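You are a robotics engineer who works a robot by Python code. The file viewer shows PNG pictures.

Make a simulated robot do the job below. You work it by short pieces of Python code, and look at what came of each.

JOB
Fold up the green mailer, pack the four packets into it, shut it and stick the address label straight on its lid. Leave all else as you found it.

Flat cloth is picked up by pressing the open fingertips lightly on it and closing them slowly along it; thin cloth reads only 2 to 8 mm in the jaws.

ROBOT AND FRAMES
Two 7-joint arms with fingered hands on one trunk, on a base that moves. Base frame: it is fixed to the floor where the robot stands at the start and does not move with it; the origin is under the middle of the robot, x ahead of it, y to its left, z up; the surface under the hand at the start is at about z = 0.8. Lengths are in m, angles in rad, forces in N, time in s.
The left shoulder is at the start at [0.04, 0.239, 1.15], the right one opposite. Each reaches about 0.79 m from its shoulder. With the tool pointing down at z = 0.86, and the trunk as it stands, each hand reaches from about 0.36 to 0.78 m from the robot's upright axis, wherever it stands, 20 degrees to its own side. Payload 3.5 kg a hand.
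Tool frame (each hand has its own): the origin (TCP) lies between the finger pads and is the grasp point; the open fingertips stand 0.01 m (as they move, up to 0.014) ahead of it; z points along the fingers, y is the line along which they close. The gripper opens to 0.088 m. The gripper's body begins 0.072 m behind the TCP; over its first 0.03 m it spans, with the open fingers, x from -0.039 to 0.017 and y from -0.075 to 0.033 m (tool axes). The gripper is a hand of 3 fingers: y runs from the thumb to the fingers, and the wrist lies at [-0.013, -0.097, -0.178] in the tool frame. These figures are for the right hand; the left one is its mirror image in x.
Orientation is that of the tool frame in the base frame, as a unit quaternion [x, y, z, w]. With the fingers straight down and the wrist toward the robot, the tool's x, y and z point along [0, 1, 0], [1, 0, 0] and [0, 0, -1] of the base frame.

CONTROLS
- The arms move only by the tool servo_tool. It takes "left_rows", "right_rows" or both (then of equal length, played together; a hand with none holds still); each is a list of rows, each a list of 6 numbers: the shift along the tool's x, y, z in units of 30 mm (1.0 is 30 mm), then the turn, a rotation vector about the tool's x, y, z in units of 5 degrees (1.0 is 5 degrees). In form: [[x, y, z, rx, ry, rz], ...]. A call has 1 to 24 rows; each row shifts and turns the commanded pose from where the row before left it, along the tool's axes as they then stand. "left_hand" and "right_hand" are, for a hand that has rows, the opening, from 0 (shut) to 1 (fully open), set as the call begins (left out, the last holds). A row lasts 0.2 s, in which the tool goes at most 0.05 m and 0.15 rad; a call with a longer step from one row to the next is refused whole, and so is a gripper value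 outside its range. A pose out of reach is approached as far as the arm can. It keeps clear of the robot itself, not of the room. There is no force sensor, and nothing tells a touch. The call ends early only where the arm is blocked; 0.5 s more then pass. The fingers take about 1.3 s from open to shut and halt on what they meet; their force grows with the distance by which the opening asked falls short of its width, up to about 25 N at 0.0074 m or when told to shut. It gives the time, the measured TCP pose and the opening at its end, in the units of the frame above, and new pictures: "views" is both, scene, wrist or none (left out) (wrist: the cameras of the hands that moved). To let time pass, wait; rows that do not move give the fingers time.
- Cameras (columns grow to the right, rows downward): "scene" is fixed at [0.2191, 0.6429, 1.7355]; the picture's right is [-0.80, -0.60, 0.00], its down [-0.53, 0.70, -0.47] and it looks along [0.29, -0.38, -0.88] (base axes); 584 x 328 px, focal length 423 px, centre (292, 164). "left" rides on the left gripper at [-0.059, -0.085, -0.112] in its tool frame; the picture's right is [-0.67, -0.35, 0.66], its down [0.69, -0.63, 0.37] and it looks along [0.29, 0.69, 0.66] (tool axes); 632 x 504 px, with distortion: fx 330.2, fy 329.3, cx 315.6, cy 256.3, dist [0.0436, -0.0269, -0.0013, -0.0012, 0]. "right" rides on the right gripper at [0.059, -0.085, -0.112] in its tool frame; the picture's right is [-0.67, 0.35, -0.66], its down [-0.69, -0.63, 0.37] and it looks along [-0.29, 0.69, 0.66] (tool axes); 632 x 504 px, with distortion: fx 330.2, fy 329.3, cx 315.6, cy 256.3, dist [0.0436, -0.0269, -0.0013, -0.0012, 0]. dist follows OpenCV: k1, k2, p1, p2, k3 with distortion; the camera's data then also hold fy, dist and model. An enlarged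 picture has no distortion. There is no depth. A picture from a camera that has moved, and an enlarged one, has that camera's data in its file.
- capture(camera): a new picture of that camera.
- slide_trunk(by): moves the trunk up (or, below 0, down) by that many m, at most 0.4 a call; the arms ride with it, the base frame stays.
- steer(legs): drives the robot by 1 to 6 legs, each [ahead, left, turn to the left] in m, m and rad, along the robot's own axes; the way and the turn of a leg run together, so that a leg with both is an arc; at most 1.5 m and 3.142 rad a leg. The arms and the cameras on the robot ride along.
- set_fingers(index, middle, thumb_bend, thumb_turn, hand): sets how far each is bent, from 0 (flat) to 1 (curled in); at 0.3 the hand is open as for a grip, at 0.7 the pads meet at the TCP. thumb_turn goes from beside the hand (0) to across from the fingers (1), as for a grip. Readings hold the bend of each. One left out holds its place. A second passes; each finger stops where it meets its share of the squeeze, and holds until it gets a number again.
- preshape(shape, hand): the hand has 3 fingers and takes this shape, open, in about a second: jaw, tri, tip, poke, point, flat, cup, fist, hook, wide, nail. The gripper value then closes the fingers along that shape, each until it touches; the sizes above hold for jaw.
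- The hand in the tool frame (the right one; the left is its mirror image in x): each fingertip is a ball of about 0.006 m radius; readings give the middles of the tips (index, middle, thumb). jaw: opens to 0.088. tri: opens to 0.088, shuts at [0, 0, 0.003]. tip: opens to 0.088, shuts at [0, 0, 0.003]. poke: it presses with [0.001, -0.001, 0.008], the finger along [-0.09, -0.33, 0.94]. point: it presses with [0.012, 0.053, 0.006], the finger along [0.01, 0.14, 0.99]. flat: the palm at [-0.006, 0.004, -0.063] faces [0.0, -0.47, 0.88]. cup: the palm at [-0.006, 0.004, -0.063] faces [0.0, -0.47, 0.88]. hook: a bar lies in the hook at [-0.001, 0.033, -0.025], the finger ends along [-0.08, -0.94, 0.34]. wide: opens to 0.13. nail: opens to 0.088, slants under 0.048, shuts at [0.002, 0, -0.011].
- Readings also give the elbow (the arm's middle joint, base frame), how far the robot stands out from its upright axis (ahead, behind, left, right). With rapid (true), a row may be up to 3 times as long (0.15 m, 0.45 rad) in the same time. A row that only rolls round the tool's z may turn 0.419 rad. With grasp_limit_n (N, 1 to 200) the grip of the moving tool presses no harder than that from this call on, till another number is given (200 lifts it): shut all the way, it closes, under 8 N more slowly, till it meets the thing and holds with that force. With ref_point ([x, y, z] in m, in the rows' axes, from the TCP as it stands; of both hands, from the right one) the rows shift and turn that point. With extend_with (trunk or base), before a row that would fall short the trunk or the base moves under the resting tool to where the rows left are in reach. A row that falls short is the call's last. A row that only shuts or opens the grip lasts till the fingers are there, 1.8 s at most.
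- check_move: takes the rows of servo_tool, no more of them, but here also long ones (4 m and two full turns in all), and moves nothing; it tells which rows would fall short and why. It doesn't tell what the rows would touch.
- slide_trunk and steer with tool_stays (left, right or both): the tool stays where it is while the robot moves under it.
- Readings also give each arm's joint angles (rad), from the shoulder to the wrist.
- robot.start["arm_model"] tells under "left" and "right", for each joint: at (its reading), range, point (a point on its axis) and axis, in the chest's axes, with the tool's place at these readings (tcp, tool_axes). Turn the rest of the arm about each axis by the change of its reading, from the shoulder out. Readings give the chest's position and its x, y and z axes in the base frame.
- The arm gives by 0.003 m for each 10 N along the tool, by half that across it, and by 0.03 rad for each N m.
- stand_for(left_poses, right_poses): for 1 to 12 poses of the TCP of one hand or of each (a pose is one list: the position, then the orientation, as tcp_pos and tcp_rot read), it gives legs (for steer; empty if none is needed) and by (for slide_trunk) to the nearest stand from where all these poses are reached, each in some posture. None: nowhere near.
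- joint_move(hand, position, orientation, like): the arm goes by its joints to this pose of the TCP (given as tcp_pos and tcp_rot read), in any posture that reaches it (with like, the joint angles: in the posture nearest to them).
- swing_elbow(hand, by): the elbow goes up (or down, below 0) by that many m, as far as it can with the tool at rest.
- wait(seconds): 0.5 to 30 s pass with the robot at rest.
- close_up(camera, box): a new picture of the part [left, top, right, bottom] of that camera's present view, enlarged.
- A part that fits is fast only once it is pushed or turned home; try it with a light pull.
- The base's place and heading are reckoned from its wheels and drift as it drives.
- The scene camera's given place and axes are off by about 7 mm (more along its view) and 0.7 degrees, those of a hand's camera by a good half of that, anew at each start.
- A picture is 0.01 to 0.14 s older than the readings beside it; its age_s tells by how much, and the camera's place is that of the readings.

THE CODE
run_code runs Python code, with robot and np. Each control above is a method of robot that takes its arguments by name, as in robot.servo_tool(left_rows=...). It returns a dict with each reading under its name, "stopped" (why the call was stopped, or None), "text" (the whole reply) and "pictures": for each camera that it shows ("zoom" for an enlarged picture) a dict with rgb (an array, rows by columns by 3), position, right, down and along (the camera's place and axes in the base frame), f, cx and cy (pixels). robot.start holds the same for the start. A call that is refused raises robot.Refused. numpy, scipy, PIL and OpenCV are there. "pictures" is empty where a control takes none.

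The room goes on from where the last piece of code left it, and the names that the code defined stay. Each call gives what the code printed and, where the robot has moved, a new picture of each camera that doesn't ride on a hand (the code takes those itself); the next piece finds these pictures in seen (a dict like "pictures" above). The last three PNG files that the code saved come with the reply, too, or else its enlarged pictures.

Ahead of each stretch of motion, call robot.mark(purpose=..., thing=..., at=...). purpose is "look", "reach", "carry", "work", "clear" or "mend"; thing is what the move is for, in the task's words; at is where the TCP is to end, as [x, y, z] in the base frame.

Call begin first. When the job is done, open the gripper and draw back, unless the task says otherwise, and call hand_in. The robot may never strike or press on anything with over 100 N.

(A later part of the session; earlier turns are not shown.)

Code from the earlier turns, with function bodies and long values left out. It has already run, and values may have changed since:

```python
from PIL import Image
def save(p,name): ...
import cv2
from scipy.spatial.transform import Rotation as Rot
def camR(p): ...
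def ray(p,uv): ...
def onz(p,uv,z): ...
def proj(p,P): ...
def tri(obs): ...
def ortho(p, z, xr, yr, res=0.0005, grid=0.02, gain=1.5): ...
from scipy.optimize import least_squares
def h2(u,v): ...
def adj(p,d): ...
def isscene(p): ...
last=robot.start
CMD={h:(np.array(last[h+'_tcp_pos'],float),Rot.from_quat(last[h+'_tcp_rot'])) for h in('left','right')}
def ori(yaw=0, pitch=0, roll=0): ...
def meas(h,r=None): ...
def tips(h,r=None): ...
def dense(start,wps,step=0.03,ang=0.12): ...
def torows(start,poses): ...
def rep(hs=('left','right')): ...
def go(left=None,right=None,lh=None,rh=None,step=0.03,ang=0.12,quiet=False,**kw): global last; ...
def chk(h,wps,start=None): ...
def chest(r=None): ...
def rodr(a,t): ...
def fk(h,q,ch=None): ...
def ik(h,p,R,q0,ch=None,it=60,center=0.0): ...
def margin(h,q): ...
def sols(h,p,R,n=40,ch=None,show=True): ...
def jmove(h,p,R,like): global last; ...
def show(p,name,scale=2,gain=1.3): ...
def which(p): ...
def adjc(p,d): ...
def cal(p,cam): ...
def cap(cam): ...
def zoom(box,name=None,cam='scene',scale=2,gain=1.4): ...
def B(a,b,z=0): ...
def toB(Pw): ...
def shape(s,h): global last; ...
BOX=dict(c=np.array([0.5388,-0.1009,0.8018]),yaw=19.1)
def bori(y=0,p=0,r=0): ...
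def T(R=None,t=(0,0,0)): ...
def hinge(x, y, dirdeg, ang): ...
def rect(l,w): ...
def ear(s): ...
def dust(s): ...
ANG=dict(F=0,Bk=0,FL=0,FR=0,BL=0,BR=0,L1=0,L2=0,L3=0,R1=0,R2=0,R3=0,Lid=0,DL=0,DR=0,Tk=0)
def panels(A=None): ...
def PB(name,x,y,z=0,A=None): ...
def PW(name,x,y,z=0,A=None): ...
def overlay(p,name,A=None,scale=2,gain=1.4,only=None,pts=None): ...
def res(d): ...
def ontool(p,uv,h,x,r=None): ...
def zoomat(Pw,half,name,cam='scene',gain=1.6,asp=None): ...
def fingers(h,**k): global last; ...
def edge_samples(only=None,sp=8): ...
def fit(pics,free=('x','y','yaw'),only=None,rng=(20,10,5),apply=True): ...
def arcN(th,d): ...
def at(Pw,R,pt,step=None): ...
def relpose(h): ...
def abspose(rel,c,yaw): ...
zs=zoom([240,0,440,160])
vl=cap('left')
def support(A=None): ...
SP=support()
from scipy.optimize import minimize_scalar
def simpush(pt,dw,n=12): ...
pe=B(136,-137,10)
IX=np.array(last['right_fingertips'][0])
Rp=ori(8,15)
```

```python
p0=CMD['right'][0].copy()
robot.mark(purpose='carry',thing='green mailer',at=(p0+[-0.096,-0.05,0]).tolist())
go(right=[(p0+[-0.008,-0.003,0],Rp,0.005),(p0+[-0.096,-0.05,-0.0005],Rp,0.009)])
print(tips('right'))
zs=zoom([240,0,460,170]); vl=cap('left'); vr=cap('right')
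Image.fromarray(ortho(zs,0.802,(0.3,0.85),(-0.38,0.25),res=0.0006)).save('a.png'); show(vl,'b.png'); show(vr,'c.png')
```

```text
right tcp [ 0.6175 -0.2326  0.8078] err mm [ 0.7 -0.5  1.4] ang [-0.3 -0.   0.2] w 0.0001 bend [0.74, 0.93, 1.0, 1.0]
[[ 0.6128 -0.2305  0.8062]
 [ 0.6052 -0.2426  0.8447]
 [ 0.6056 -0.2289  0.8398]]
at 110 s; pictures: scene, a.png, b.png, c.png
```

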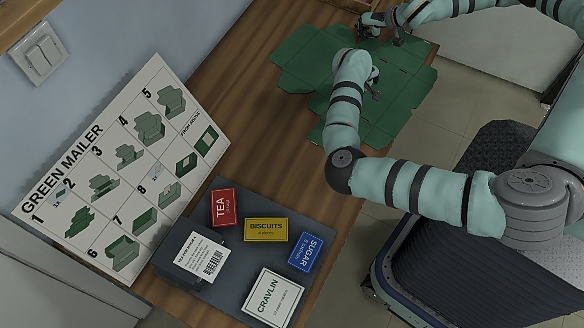

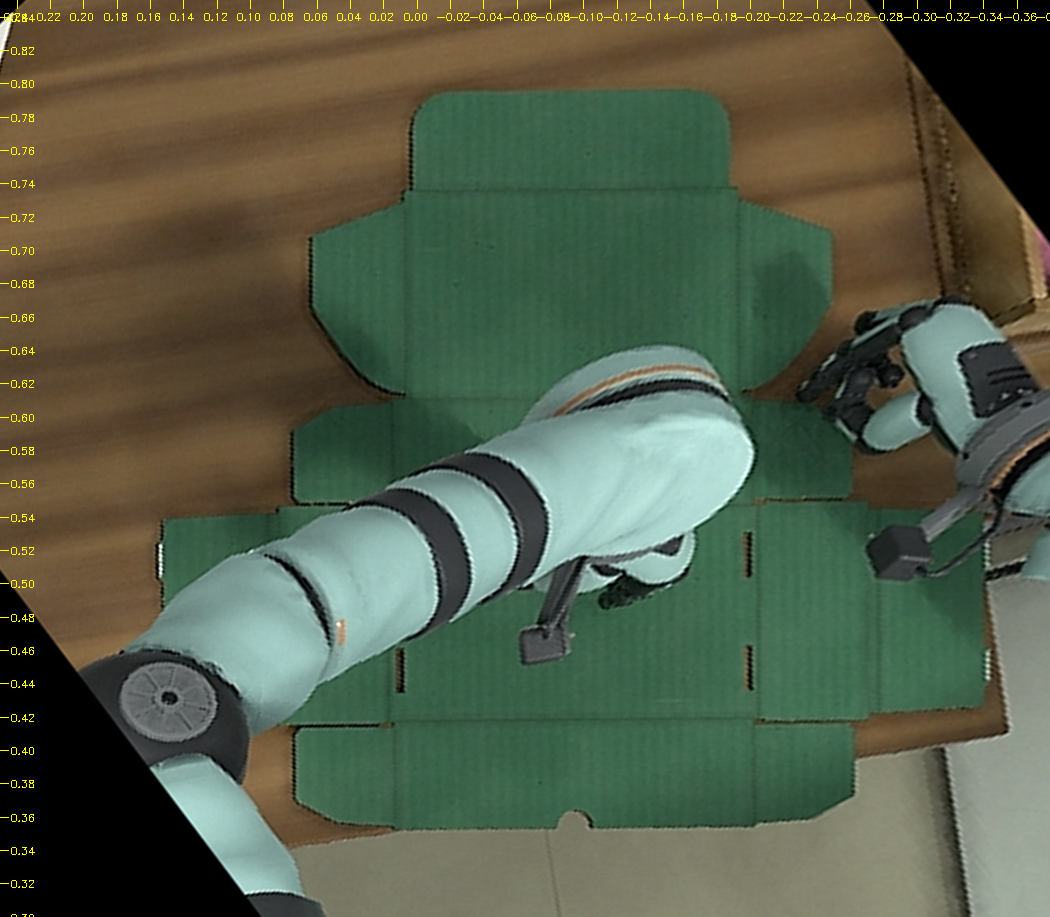

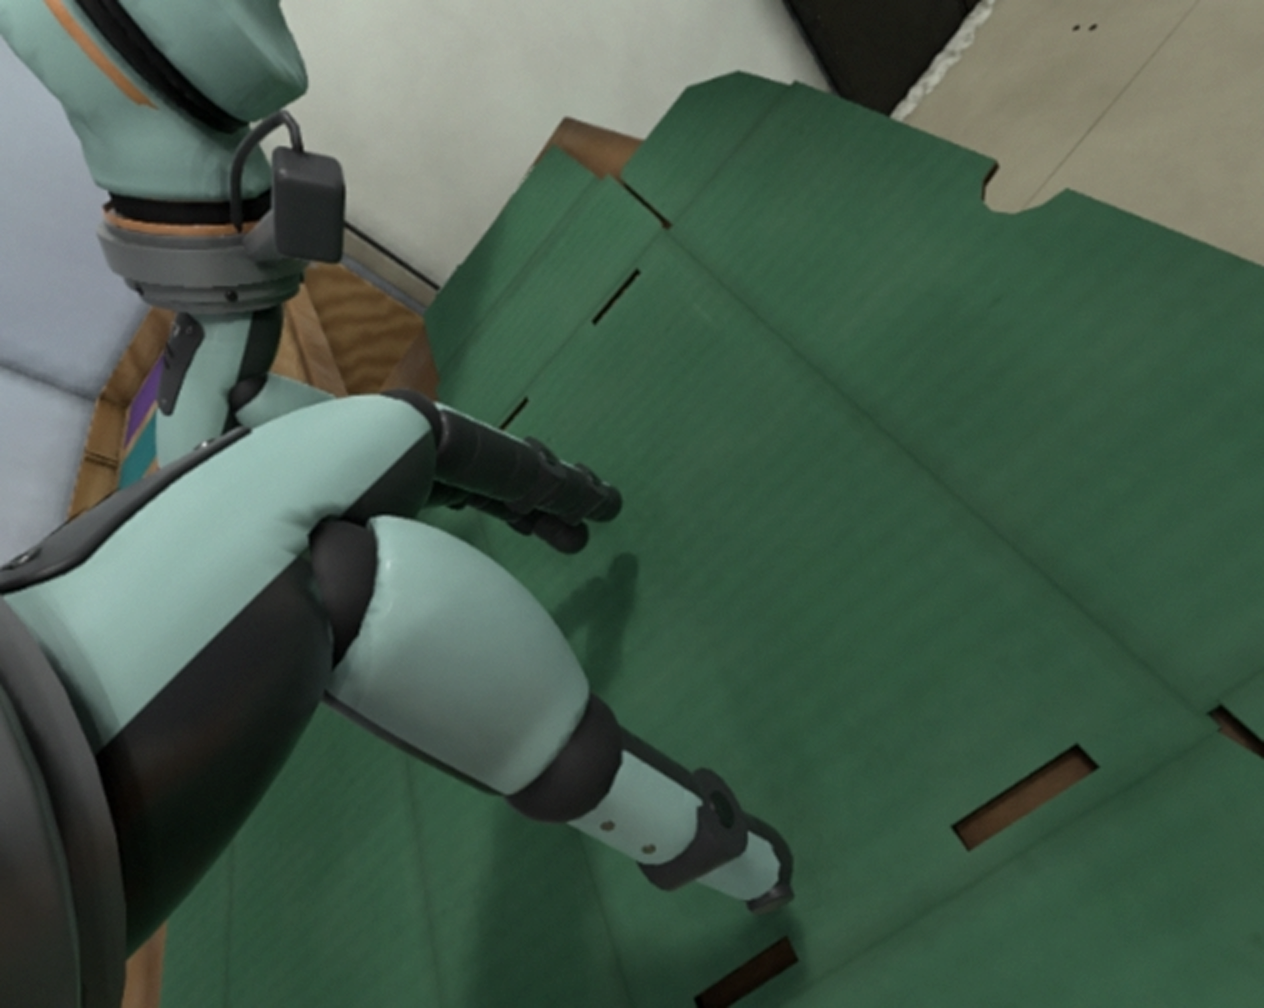

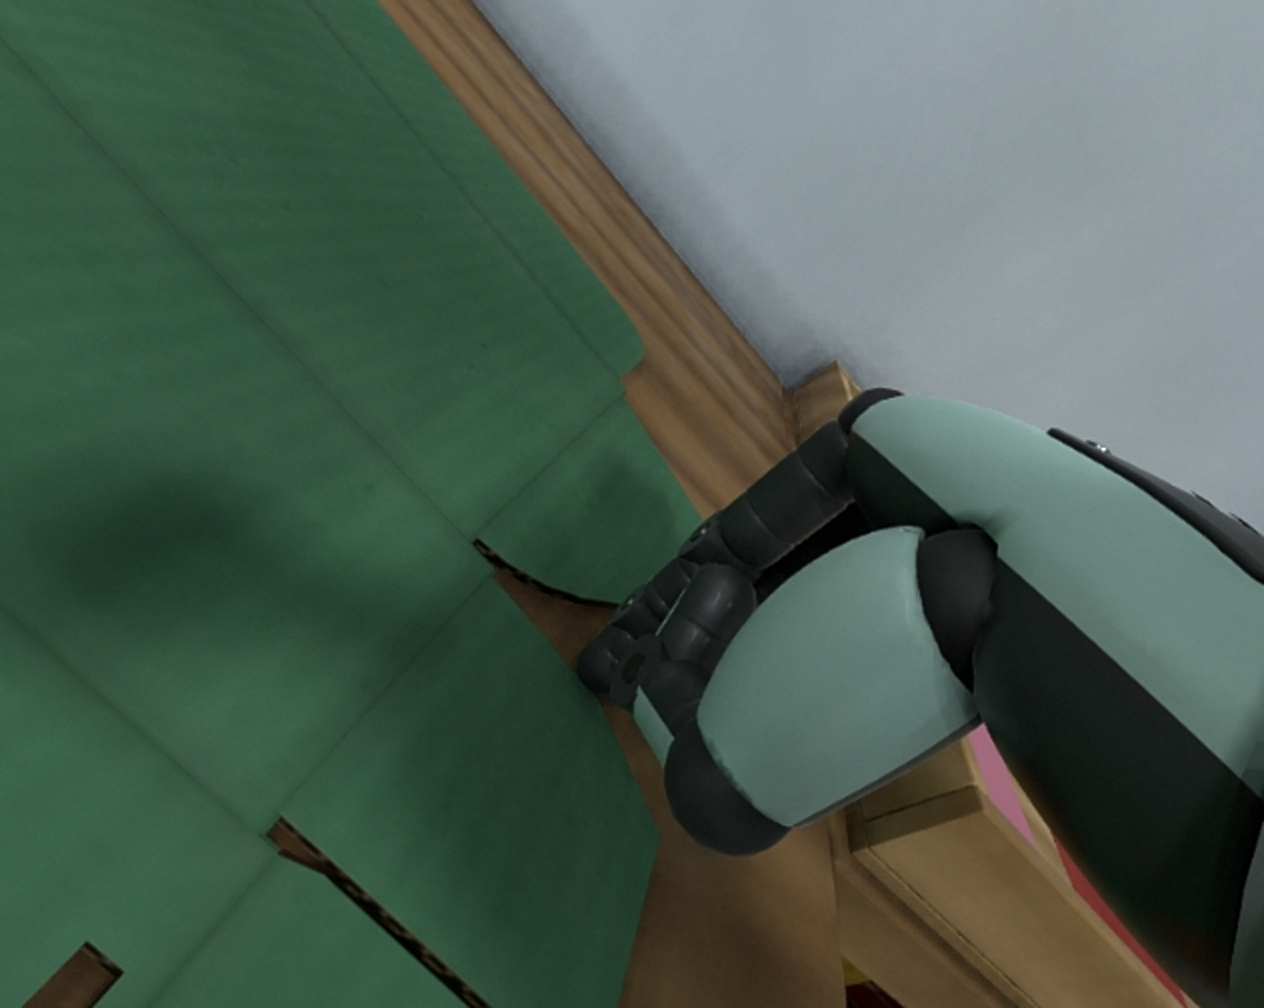

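```python
BOX['c'][:2]=[0.482,-0.094]; BOX['yaw']=0.7
fit([zs,vl,vr],('x','y','yaw'))
Rn=bori(0,25); TH=np.array([0.001,-0.028,-0.009])
r=chk('right',[(CMD['right'][0]+[0,0,0.04],Rp),at(B(-145,-65,50),Rn,TH),at(B(-145,-65,-12),Rn,TH),at(B(-118,-65,-12),Rn,TH),at(B(-75,-65,52),Rn,TH)])
if 'every row' in r['text']:
    robot.mark(purpose='reach',thing='front wall of the green mailer',at=at(B(-118,-65,-12),Rn,TH)[0].tolist())
    go(left=[(B(5,44,16),bori(-90,-2)),(B(5,44,6.5),bori(-90,-2),0.005)],right=[(CMD['right'][0]+[0.002,0,0.025],Rp),(B(-20,-120,55),bori(0,20))])
    shape('nail','right')
    go(right=[at(B(-140,-70,35),Rn,TH),at(B(-148,-66,10),Rn,TH)],rh=0.5)
    print(toB(tips('right')),last['right_fingertips'],toB(tips('left')))
    overlay(cap('left'),'a.png'); overlay(cap('right'),'b.png')
```

```text
fit {'x': np.float64(-0.83), 'y': np.float64(0.63), 'yaw': np.float64(-0.17)} n [113, 21, 44] med 0.93
{'c': array([ 0.4812, -0.0934,  0.8018]), 'yaw': np.float64(0.5299999999999999)}
every row is in reach
right fingertips at the last pose, as now bent (base frame): [[0.429, -0.157, 0.856], [0.417, -0.168, 0.892], [0.42, -0.155, 0.888]]
left tcp [ 0.4872 -0.0493  0.8134] err mm [1.4 0.  5.1] ang [-0.9 -0.4  0.3] w 0.0818 bend [0.31, 0.3, 0.34, 0.97]
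right tcp [ 0.464  -0.2134  0.857 ] err mm [1.7 0.1 0.2] ang [ 0.  -0.1 -0.1] w 0.0001 bend [0.71, 0.93, 1.0, 1.0]
None [[-0.0004, 0.0472, 0.0032], [-0.0083, -0.0036, -0.0391], [0.0003, -0.0479, 0.0022]] [0.32, 0.93, 0.33, 0.97] 0.0803
right tcp [ 0.3648 -0.1621  0.8172] err mm [ 1.8 -0.6  1.7] ang [-0.1  0.3 -0.2] w 0.0433 bend [0.58, 0.93, 0.38, 1.0]
[[ -97.498   -67.8976   36.6749]
 [-136.38    -74.1357   50.8666]
 [-146.8836  -66.0408   14.1138]] [[-0.0002, 0.0266, -0.0112], [-0.0066, -0.0028, -0.0403], [0.0015, -0.0277, -0.0113]] [[ 1.4813 -3.6356  8.0305]
 [14.5899 -5.3799  7.1453]
 [ 5.1083 94.051  10.1933]]
at 122 s; pictures: scene, a.png, b.png
```

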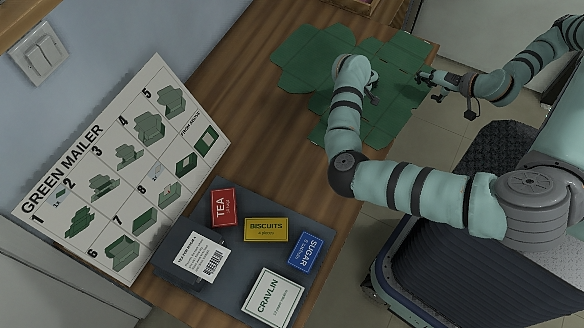

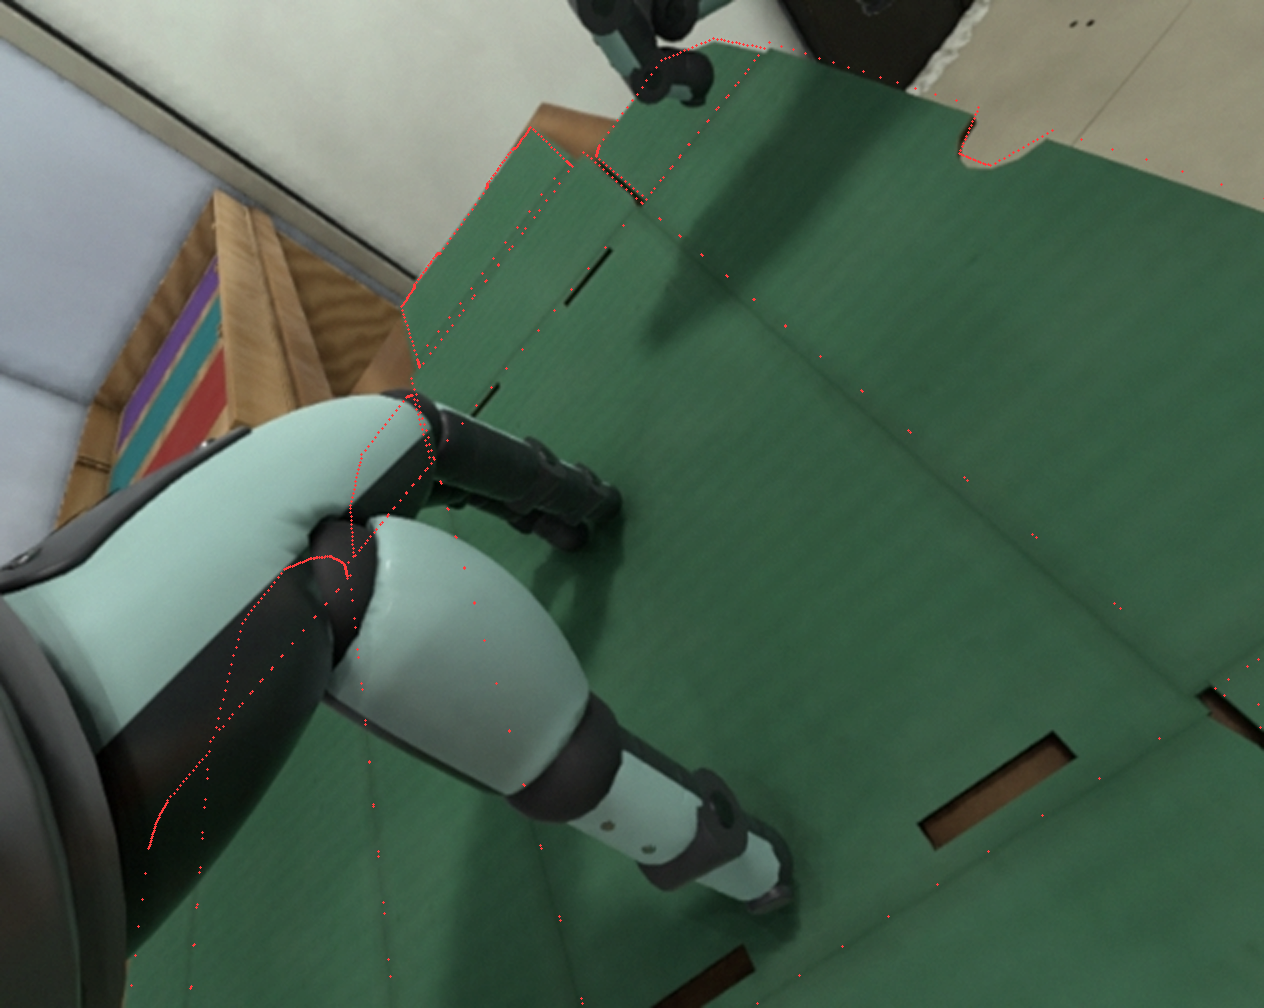

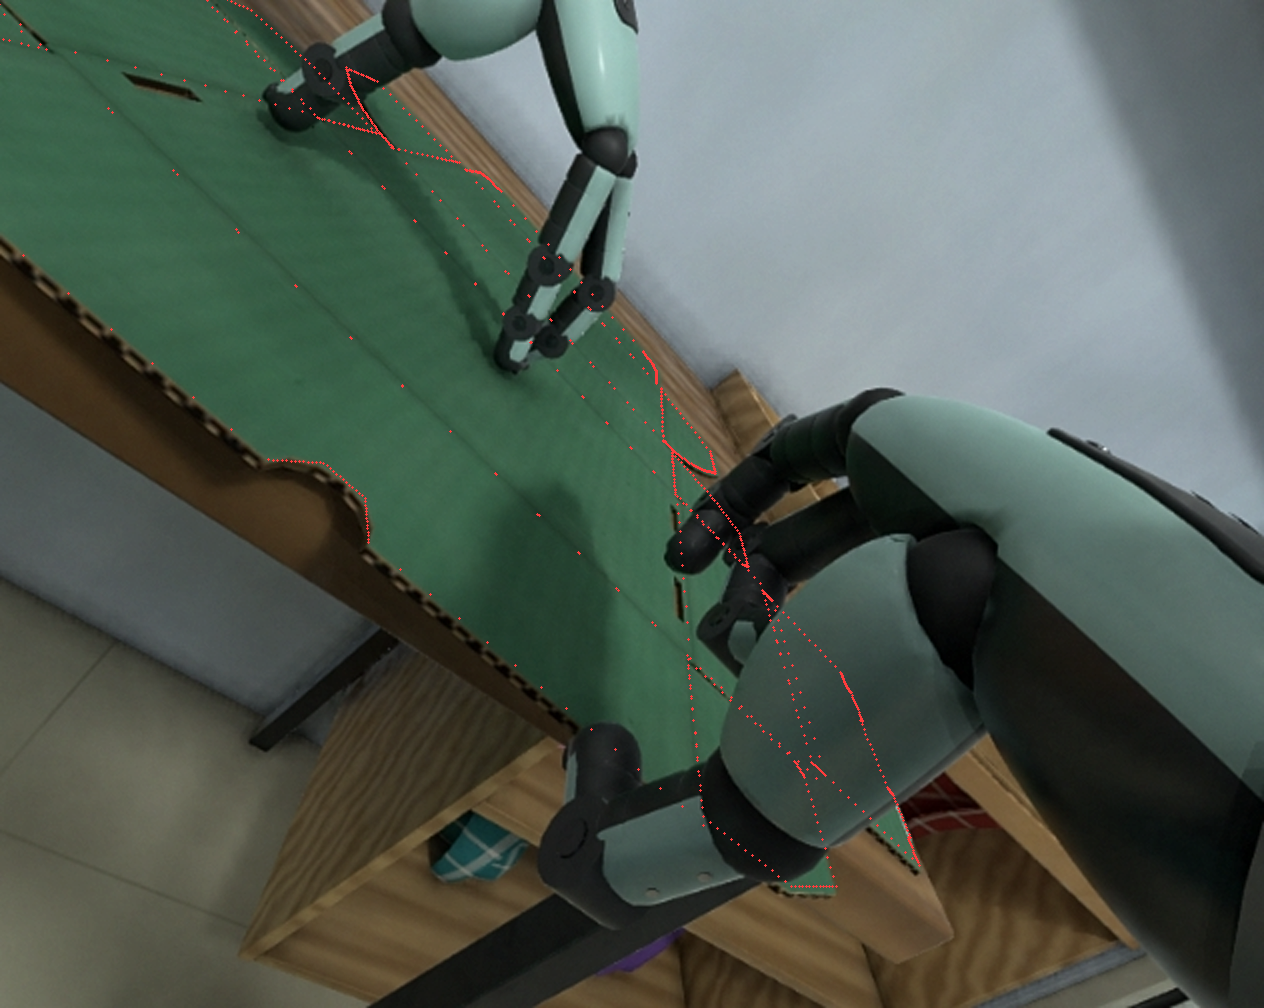

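```python
TH=np.array(last['right_fingertips'][2])
def fw(th,r=53,b=-66,n=-10): return B(*PB('F',r,-b,n,dict(F=th)))
robot.mark(purpose='work',thing='front wall of the green mailer',at=at(fw(100),Rn,TH)[0].tolist())
go(right=[at(B(-146,-66,-14),Rn,TH,0.015),at(B(-121,-66,-14),Rn,TH,0.012)]+[at(fw(th),Rn,TH) for th in (0,10,20,30,40,50,60,70,80,90,97)])
print(toB(tips('right')))
vl=cap('left'); vr=cap('right'); overlay(vl,'a.png',dict(F=97)); overlay(vr,'b.png',dict(F=97))
```

```text
right tcp [ 0.4433 -0.1617  0.8585] err mm [ 0.6 -0.5  1.4] ang [0.  0.2 0.1] w 0.044 bend [0.57, 0.93, 0.38, 1.0]
[[-17.9034 -67.3691  77.9102]
 [-57.3691 -76.3187  92.255 ]
 [-68.9652 -67.5072  55.3864]]
at 128 s; pictures: scene, a.png, b.png
```

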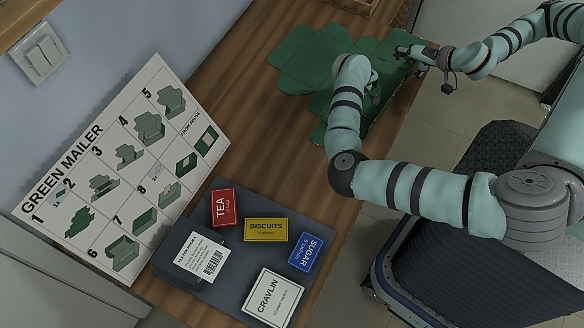

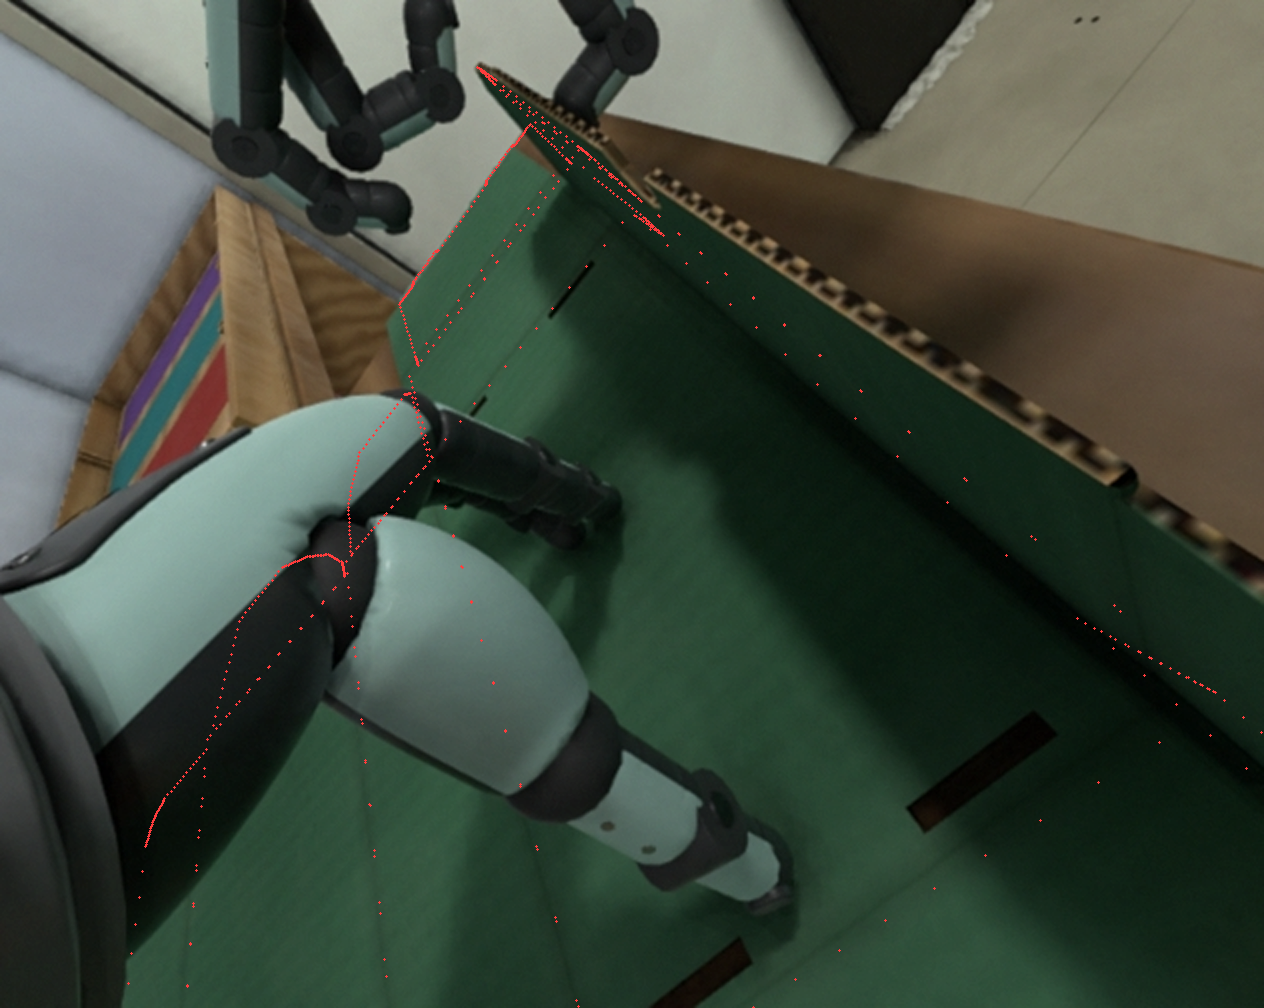

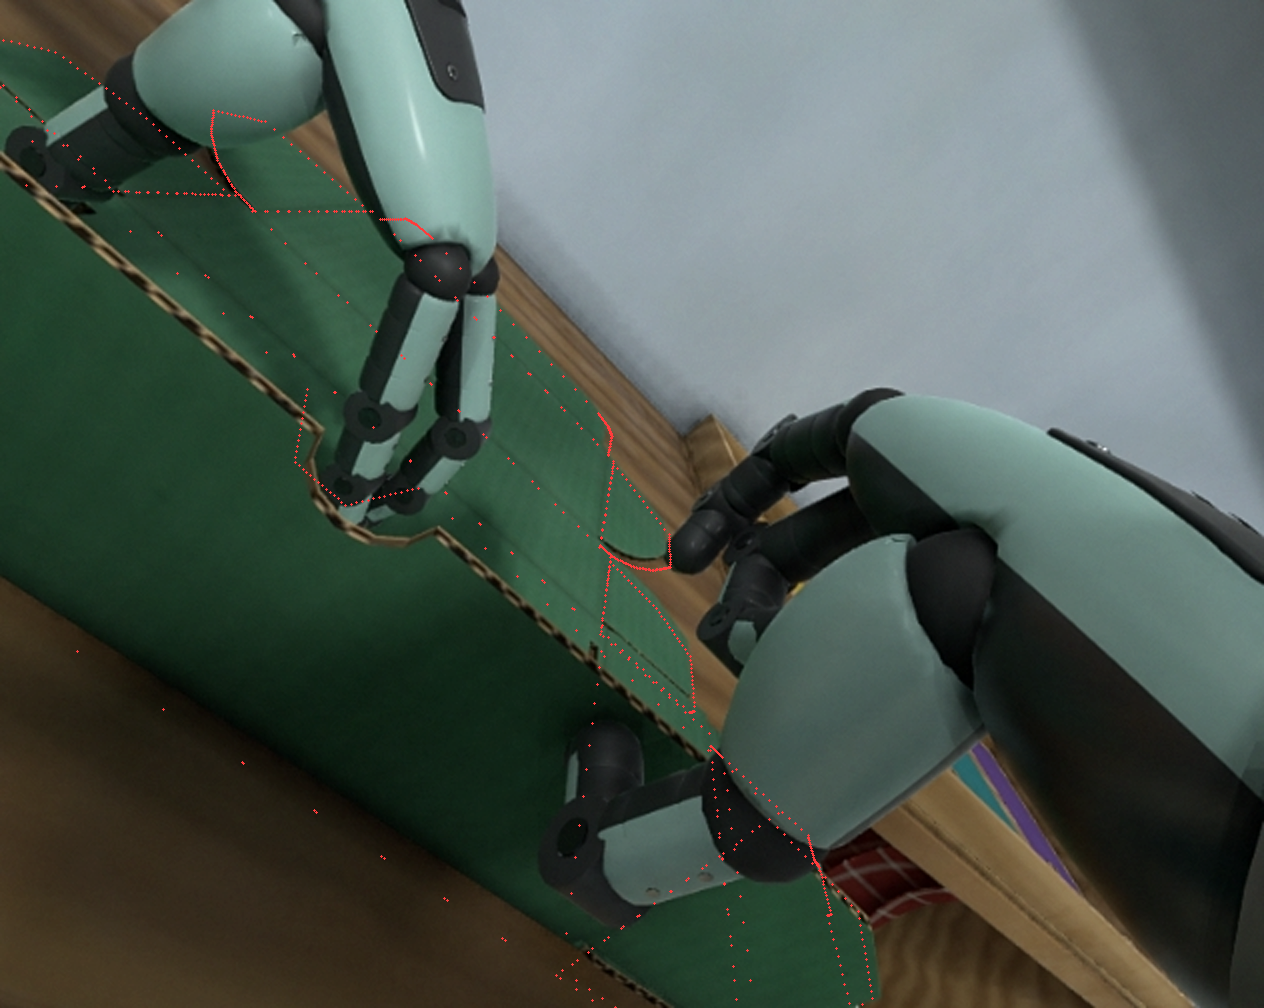

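```python
def mfit(obs,free,apply=True,scale=2):
    box0=dict(c=BOX['c'].copy(),yaw=BOX['yaw']); A0=dict(ANG)
    def res(x):
        d=dict(zip(free,x)); Pn=panels({k:A0[k]+d.get(k,0) for k in A0}); r=[]
        for p,k,xyz,uv in obs:
            def W(q):
                q=list(q)+[0]*(3-len(q)); Q=(Pn[k][0]@np.r_[q,1])[:3]/1000
                return box0['c']+np.array([d.get('x',0),d.get('y',0),d.get('z',0)])/1000+Rot.from_euler('z',box0['yaw']+d.get('yaw',0),degrees=True).apply(Q)
            dr=ray(p,h2(*uv) if scale==2 else uv)[0]
            if np.ndim(xyz)==2:
                P1,P2=W(xyz[0]),W(xyz[1]); n=np.cross(dr,P2-P1); r+=[1000*(P1-p['position'])@n/np.linalg.norm(n)]
            else: r+=list(1000*np.cross(W(xyz)-p['position'],dr))
        return np.r_[r,x*0.002]
    s=least_squares(res,np.zeros(len(free)),loss='soft_l1'); d=dict(zip(free,s.x))
    print({k:round(float(A0.get(k,0)+v),1) for k,v in d.items()},'res mm',np.abs(s.fun).max().round(1))
    if apply:
        BOX['c']=box0['c']+np.array([d.get('x',0),d.get('y',0),d.get('z',0)])/1000; BOX['yaw']=float(box0['yaw']+d.get('yaw',0))
        for k in ANG: ANG[k]=float(A0[k]+d.get(k,0))
ANG['F']=90
mfit([(vl,'base',(-47.1,102.3),(1036,711)),(vl,'base',(-47.1,106.7),(1057,734)),(vl,'base',(-20.5,106.7),(924,832)),(vl,'base',(-20.5,102.3),(906,809)),(vl,'base',(-47.3,-104.5),(592,263)),(vl,'base',(-20.4,-104.5),(551,317)),
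(vl,'F',(63.7,-108.3),(1112,486)),(vl,'F',(63.7,-11),(645,181)),(vr,'F',(63.7,-11),(322,428)),(vr,'F',(63.7,11),(441,527)),(vr,'Lid',(0,-100.5),(601,540))],('x','y','yaw','F'))
print(BOX)
go(right=[at(fw(75),Rn,TH),at(fw(62),Rn,TH)])
vl=cap('left'); vr=cap('right'); overlay(vl,'a.png'); overlay(vr,'b.png')
```

```text
{'x': 5.0, 'y': -3.6, 'yaw': 1.9, 'F': 87.4} res mm 1.3
{'c': array([ 0.4862, -0.0969,  0.8018]), 'yaw': 2.426783779812027}
right tcp [ 0.4211 -0.1694  0.8454] err mm [ 1.3 -1.1  0. ] ang [ 0.1  0.1 -0.1] w 0.0437 bend [0.57, 0.93, 0.38, 1.0]
at 133 s; pictures: scene, a.png, b.png
```

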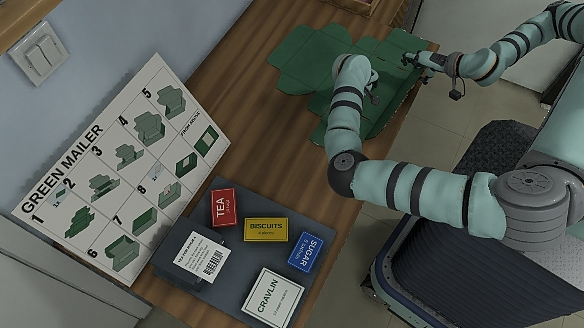

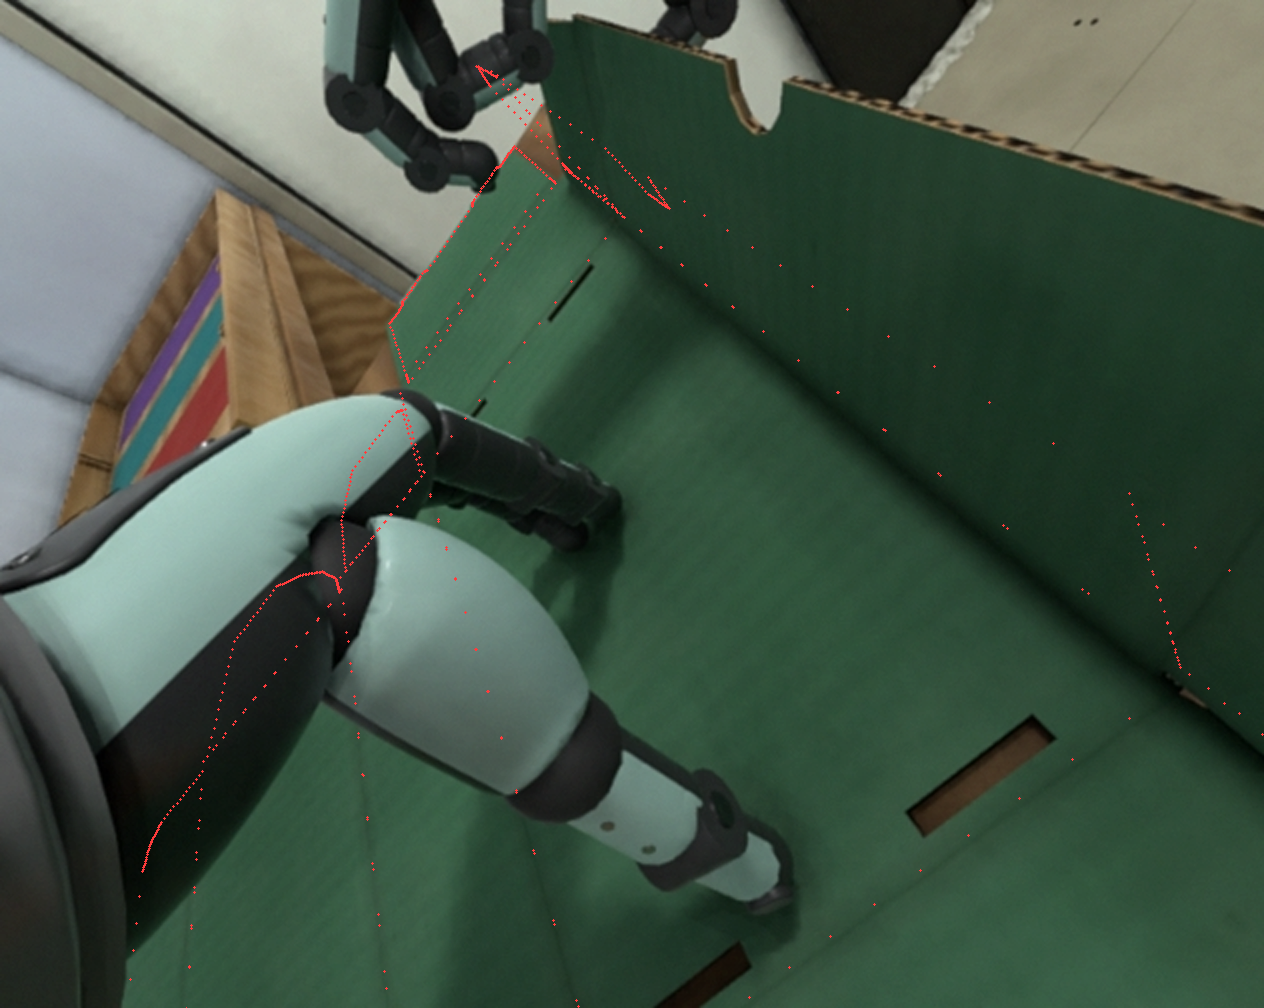

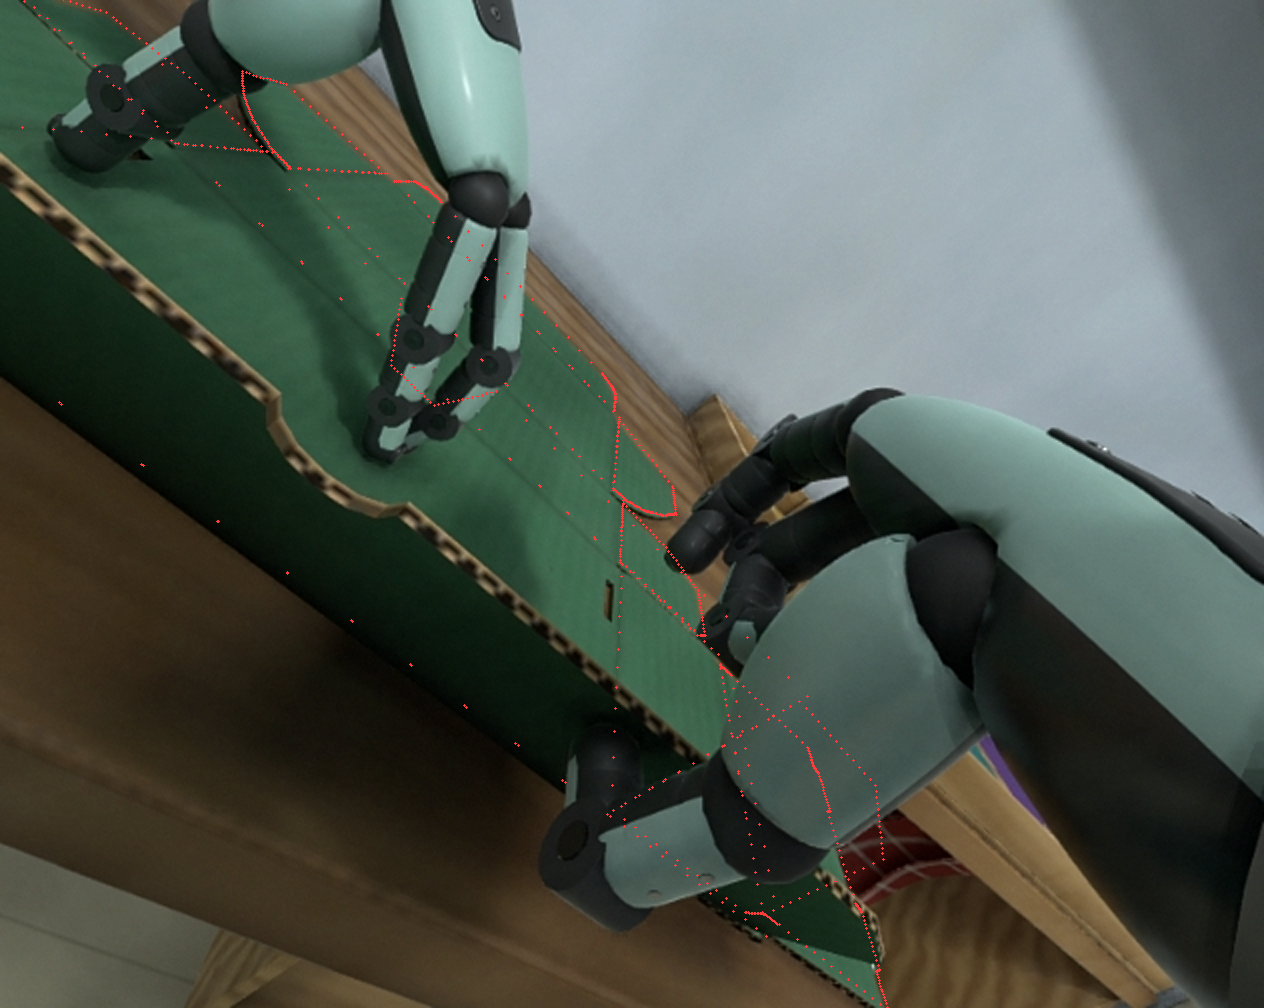

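```python
mfit([(vl,'F',(63.7,-11),(785,82)),(vl,'F',(63.7,11),(727,63)),(vr,'F',(63.7,-11),(279,391)),(vr,'F',(63.7,11),(409,501))],('F',))
go(right=[at(fw(50,55),Rn,TH),at(fw(38,56),Rn,TH)])
vl=cap('left'); vr=cap('right'); overlay(vl,'a.png',dict(F=38)); overlay(vr,'b.png',dict(F=38))
```

```text
{'F': 58.2} res mm 2.3
right tcp [ 0.4049 -0.1696  0.8288] err mm [ 1.7 -0.6 -1.1] ang [ 0.1  0.2 -0.1] w 0.0437 bend [0.57, 0.93, 0.38, 1.0]
at 137 s; pictures: scene, a.png, b.png
```

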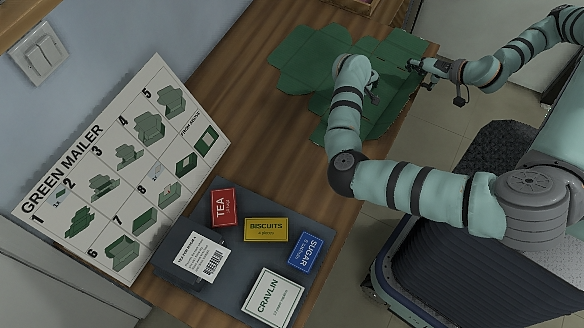

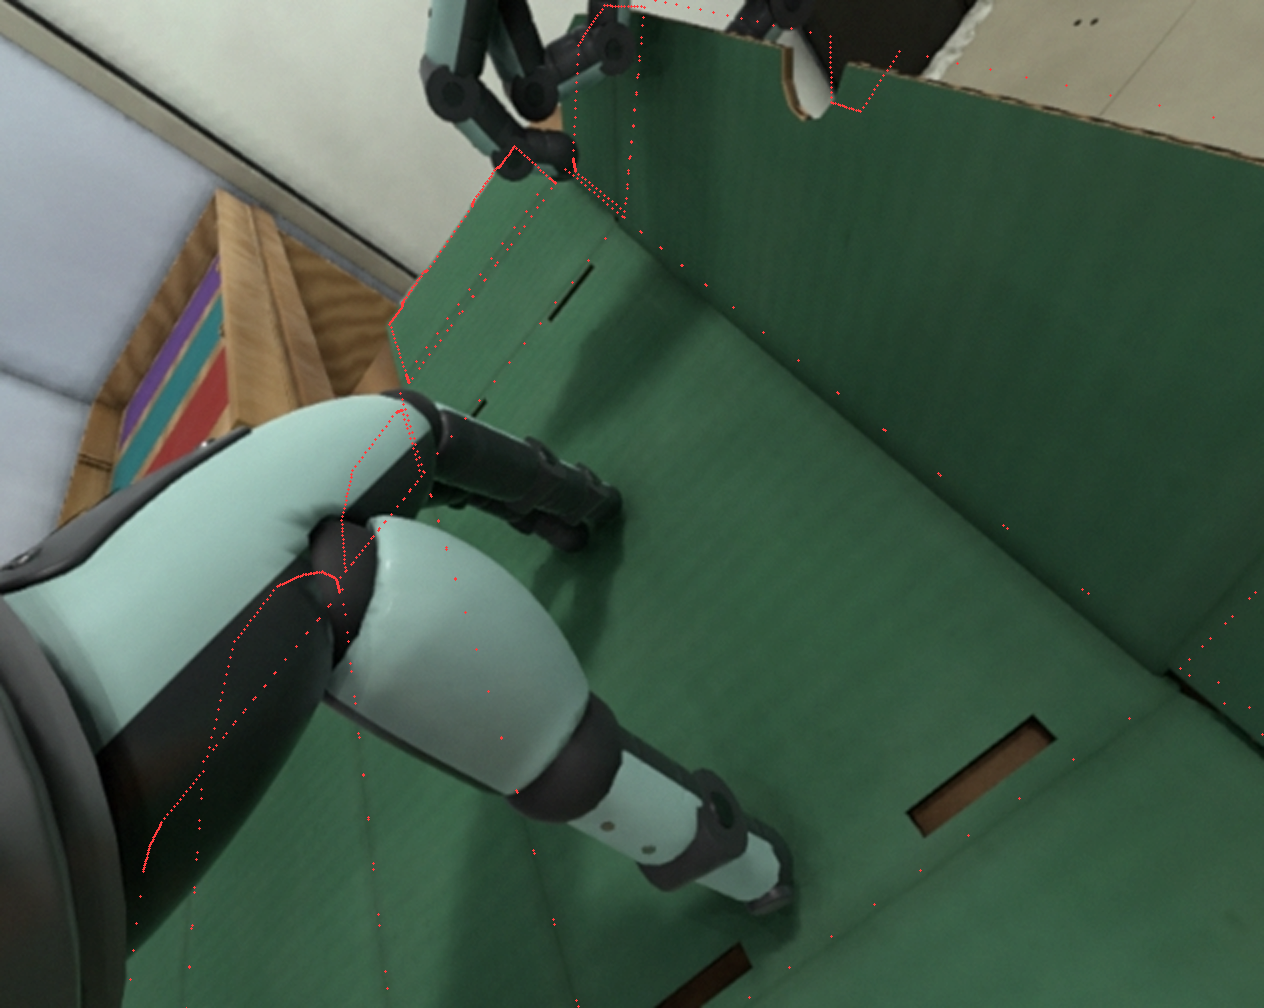

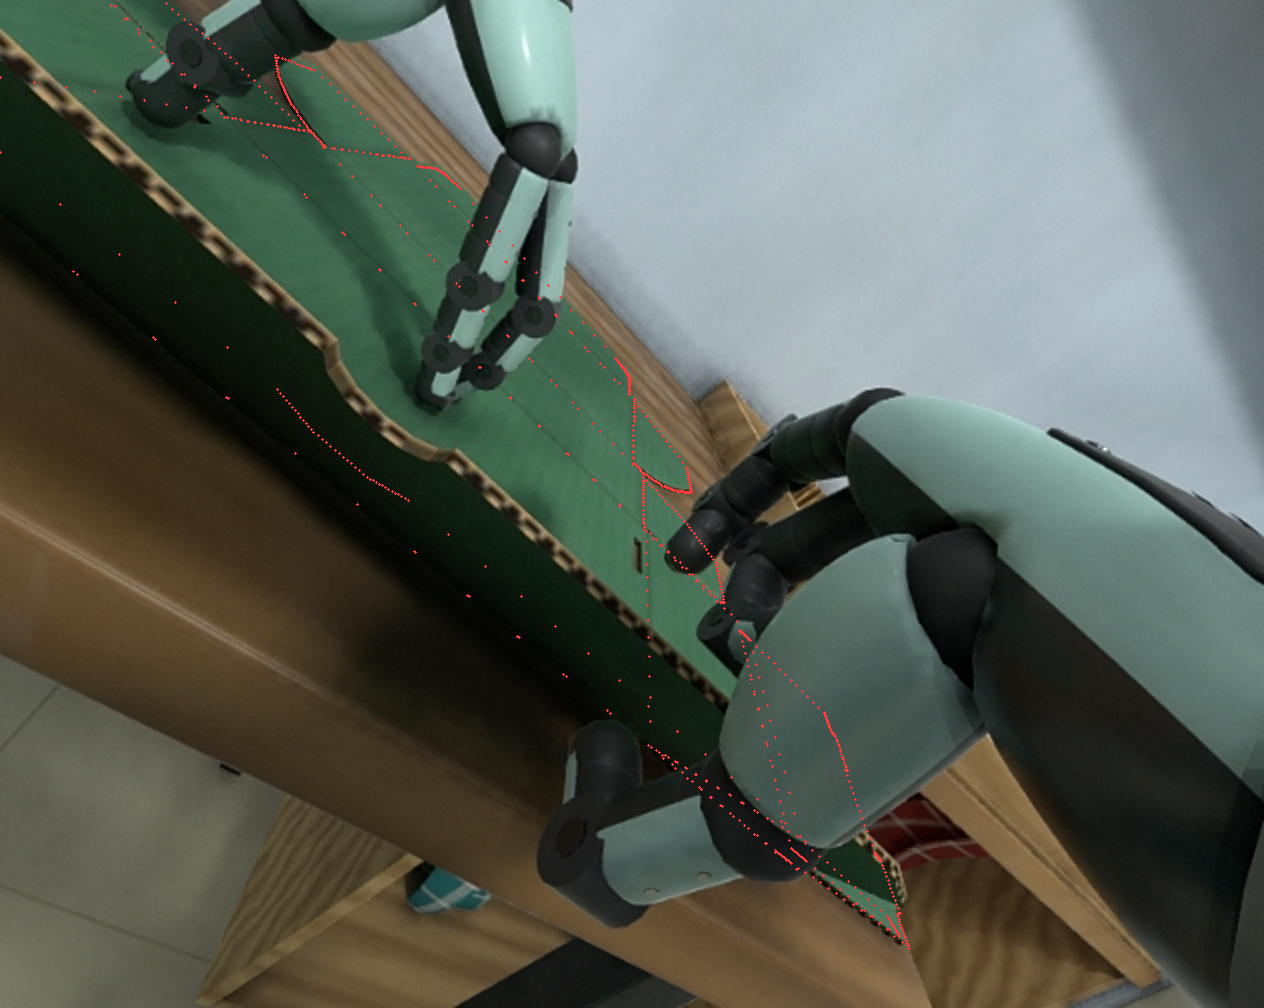

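```python
mfit([(vl,'F',(63.7,-11),(845,67)),(vl,'F',(63.7,11),(782,47)),(vr,'F',(63.7,-11),(339,341)),(vr,'F',(63.7,11),(458,451))],('F',))
print(toB(tips('left')),toB(tips('right')))
last=robot.wait(seconds=2)
vl=cap('left'); overlay(vl,'a.png',only=['F'])
```

```text
{'F': 47.9} res mm 1.6
[[-4.26   -1.0874  7.9172]
 [ 9.1778 -3.8359  6.2525]
 [ 2.4018 96.4433  9.8907]] [[ -63.6948  -69.2969   48.2106]
 [-103.4564  -76.8343   62.5499]
 [-115.6536  -67.6587   26.2514]]
at 143 s; pictures: scene, a.png
```

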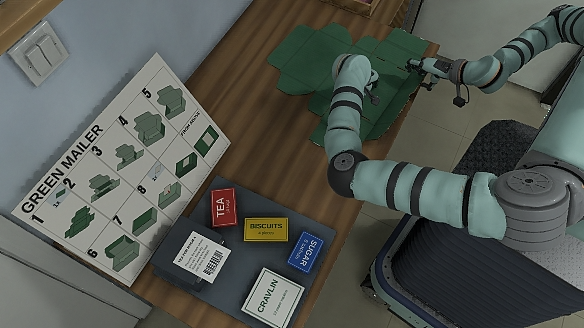

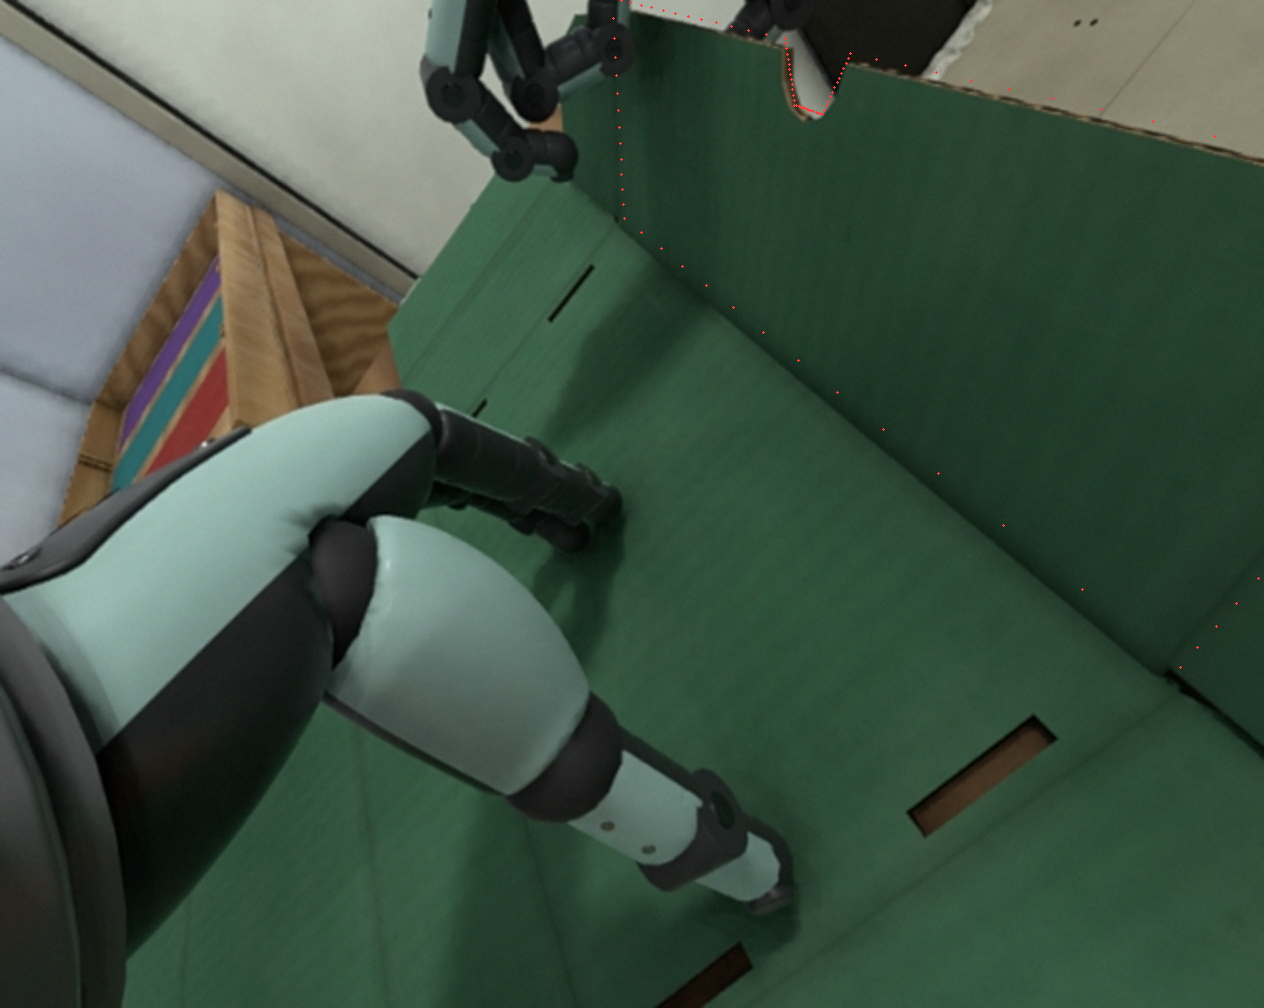

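```python
robot.mark(purpose='work',thing='front wall of the green mailer',at=at(fw(140),Rn,TH)[0].tolist())
go(left=[(B(3,46,16),bori(-90,-2),0.012),(B(26,44,16),bori(-90,-2),0.015),(B(26,44,5),bori(-90,-3),0.006)])
go(right=[at(fw(th,54),Rn,TH) for th in (50,62,74,86,98,110,120,130,137,141)])
vl=cap('left'); vr=cap('right'); overlay(vl,'a.png',dict(F=141)); overlay(vr,'b.png',dict(F=141))
vl1,vr1=vl,vr
go(right=[at(fw(th,54),Rn,TH) for th in (128,112,96,82,70)])
vl=cap('left'); vr=cap('right'); overlay(vr,'c.png',dict(F=90))
```

```text
left tcp [ 0.5104 -0.0515  0.8137] err mm [0.1 0.4 6.9] ang [-1.2 -0.1 -0.3] w 0.0805 bend [0.31, 0.31, 0.34, 0.97]
right tcp [ 0.4891 -0.166   0.844 ] err mm [ 0.  -0.6 -1. ] ang [-0.   0.3 -0. ] w 0.0437 bend [0.57, 0.93, 0.38, 1.0]
right tcp [ 0.4233 -0.1699  0.8518] err mm [-2.3 -1.8  1.2] ang [ 0.   0.3 -0.3] w 0.0437 bend [0.57, 0.93, 0.38, 1.0]
at 154 s; pictures: scene, a.png, b.png, c.png
```

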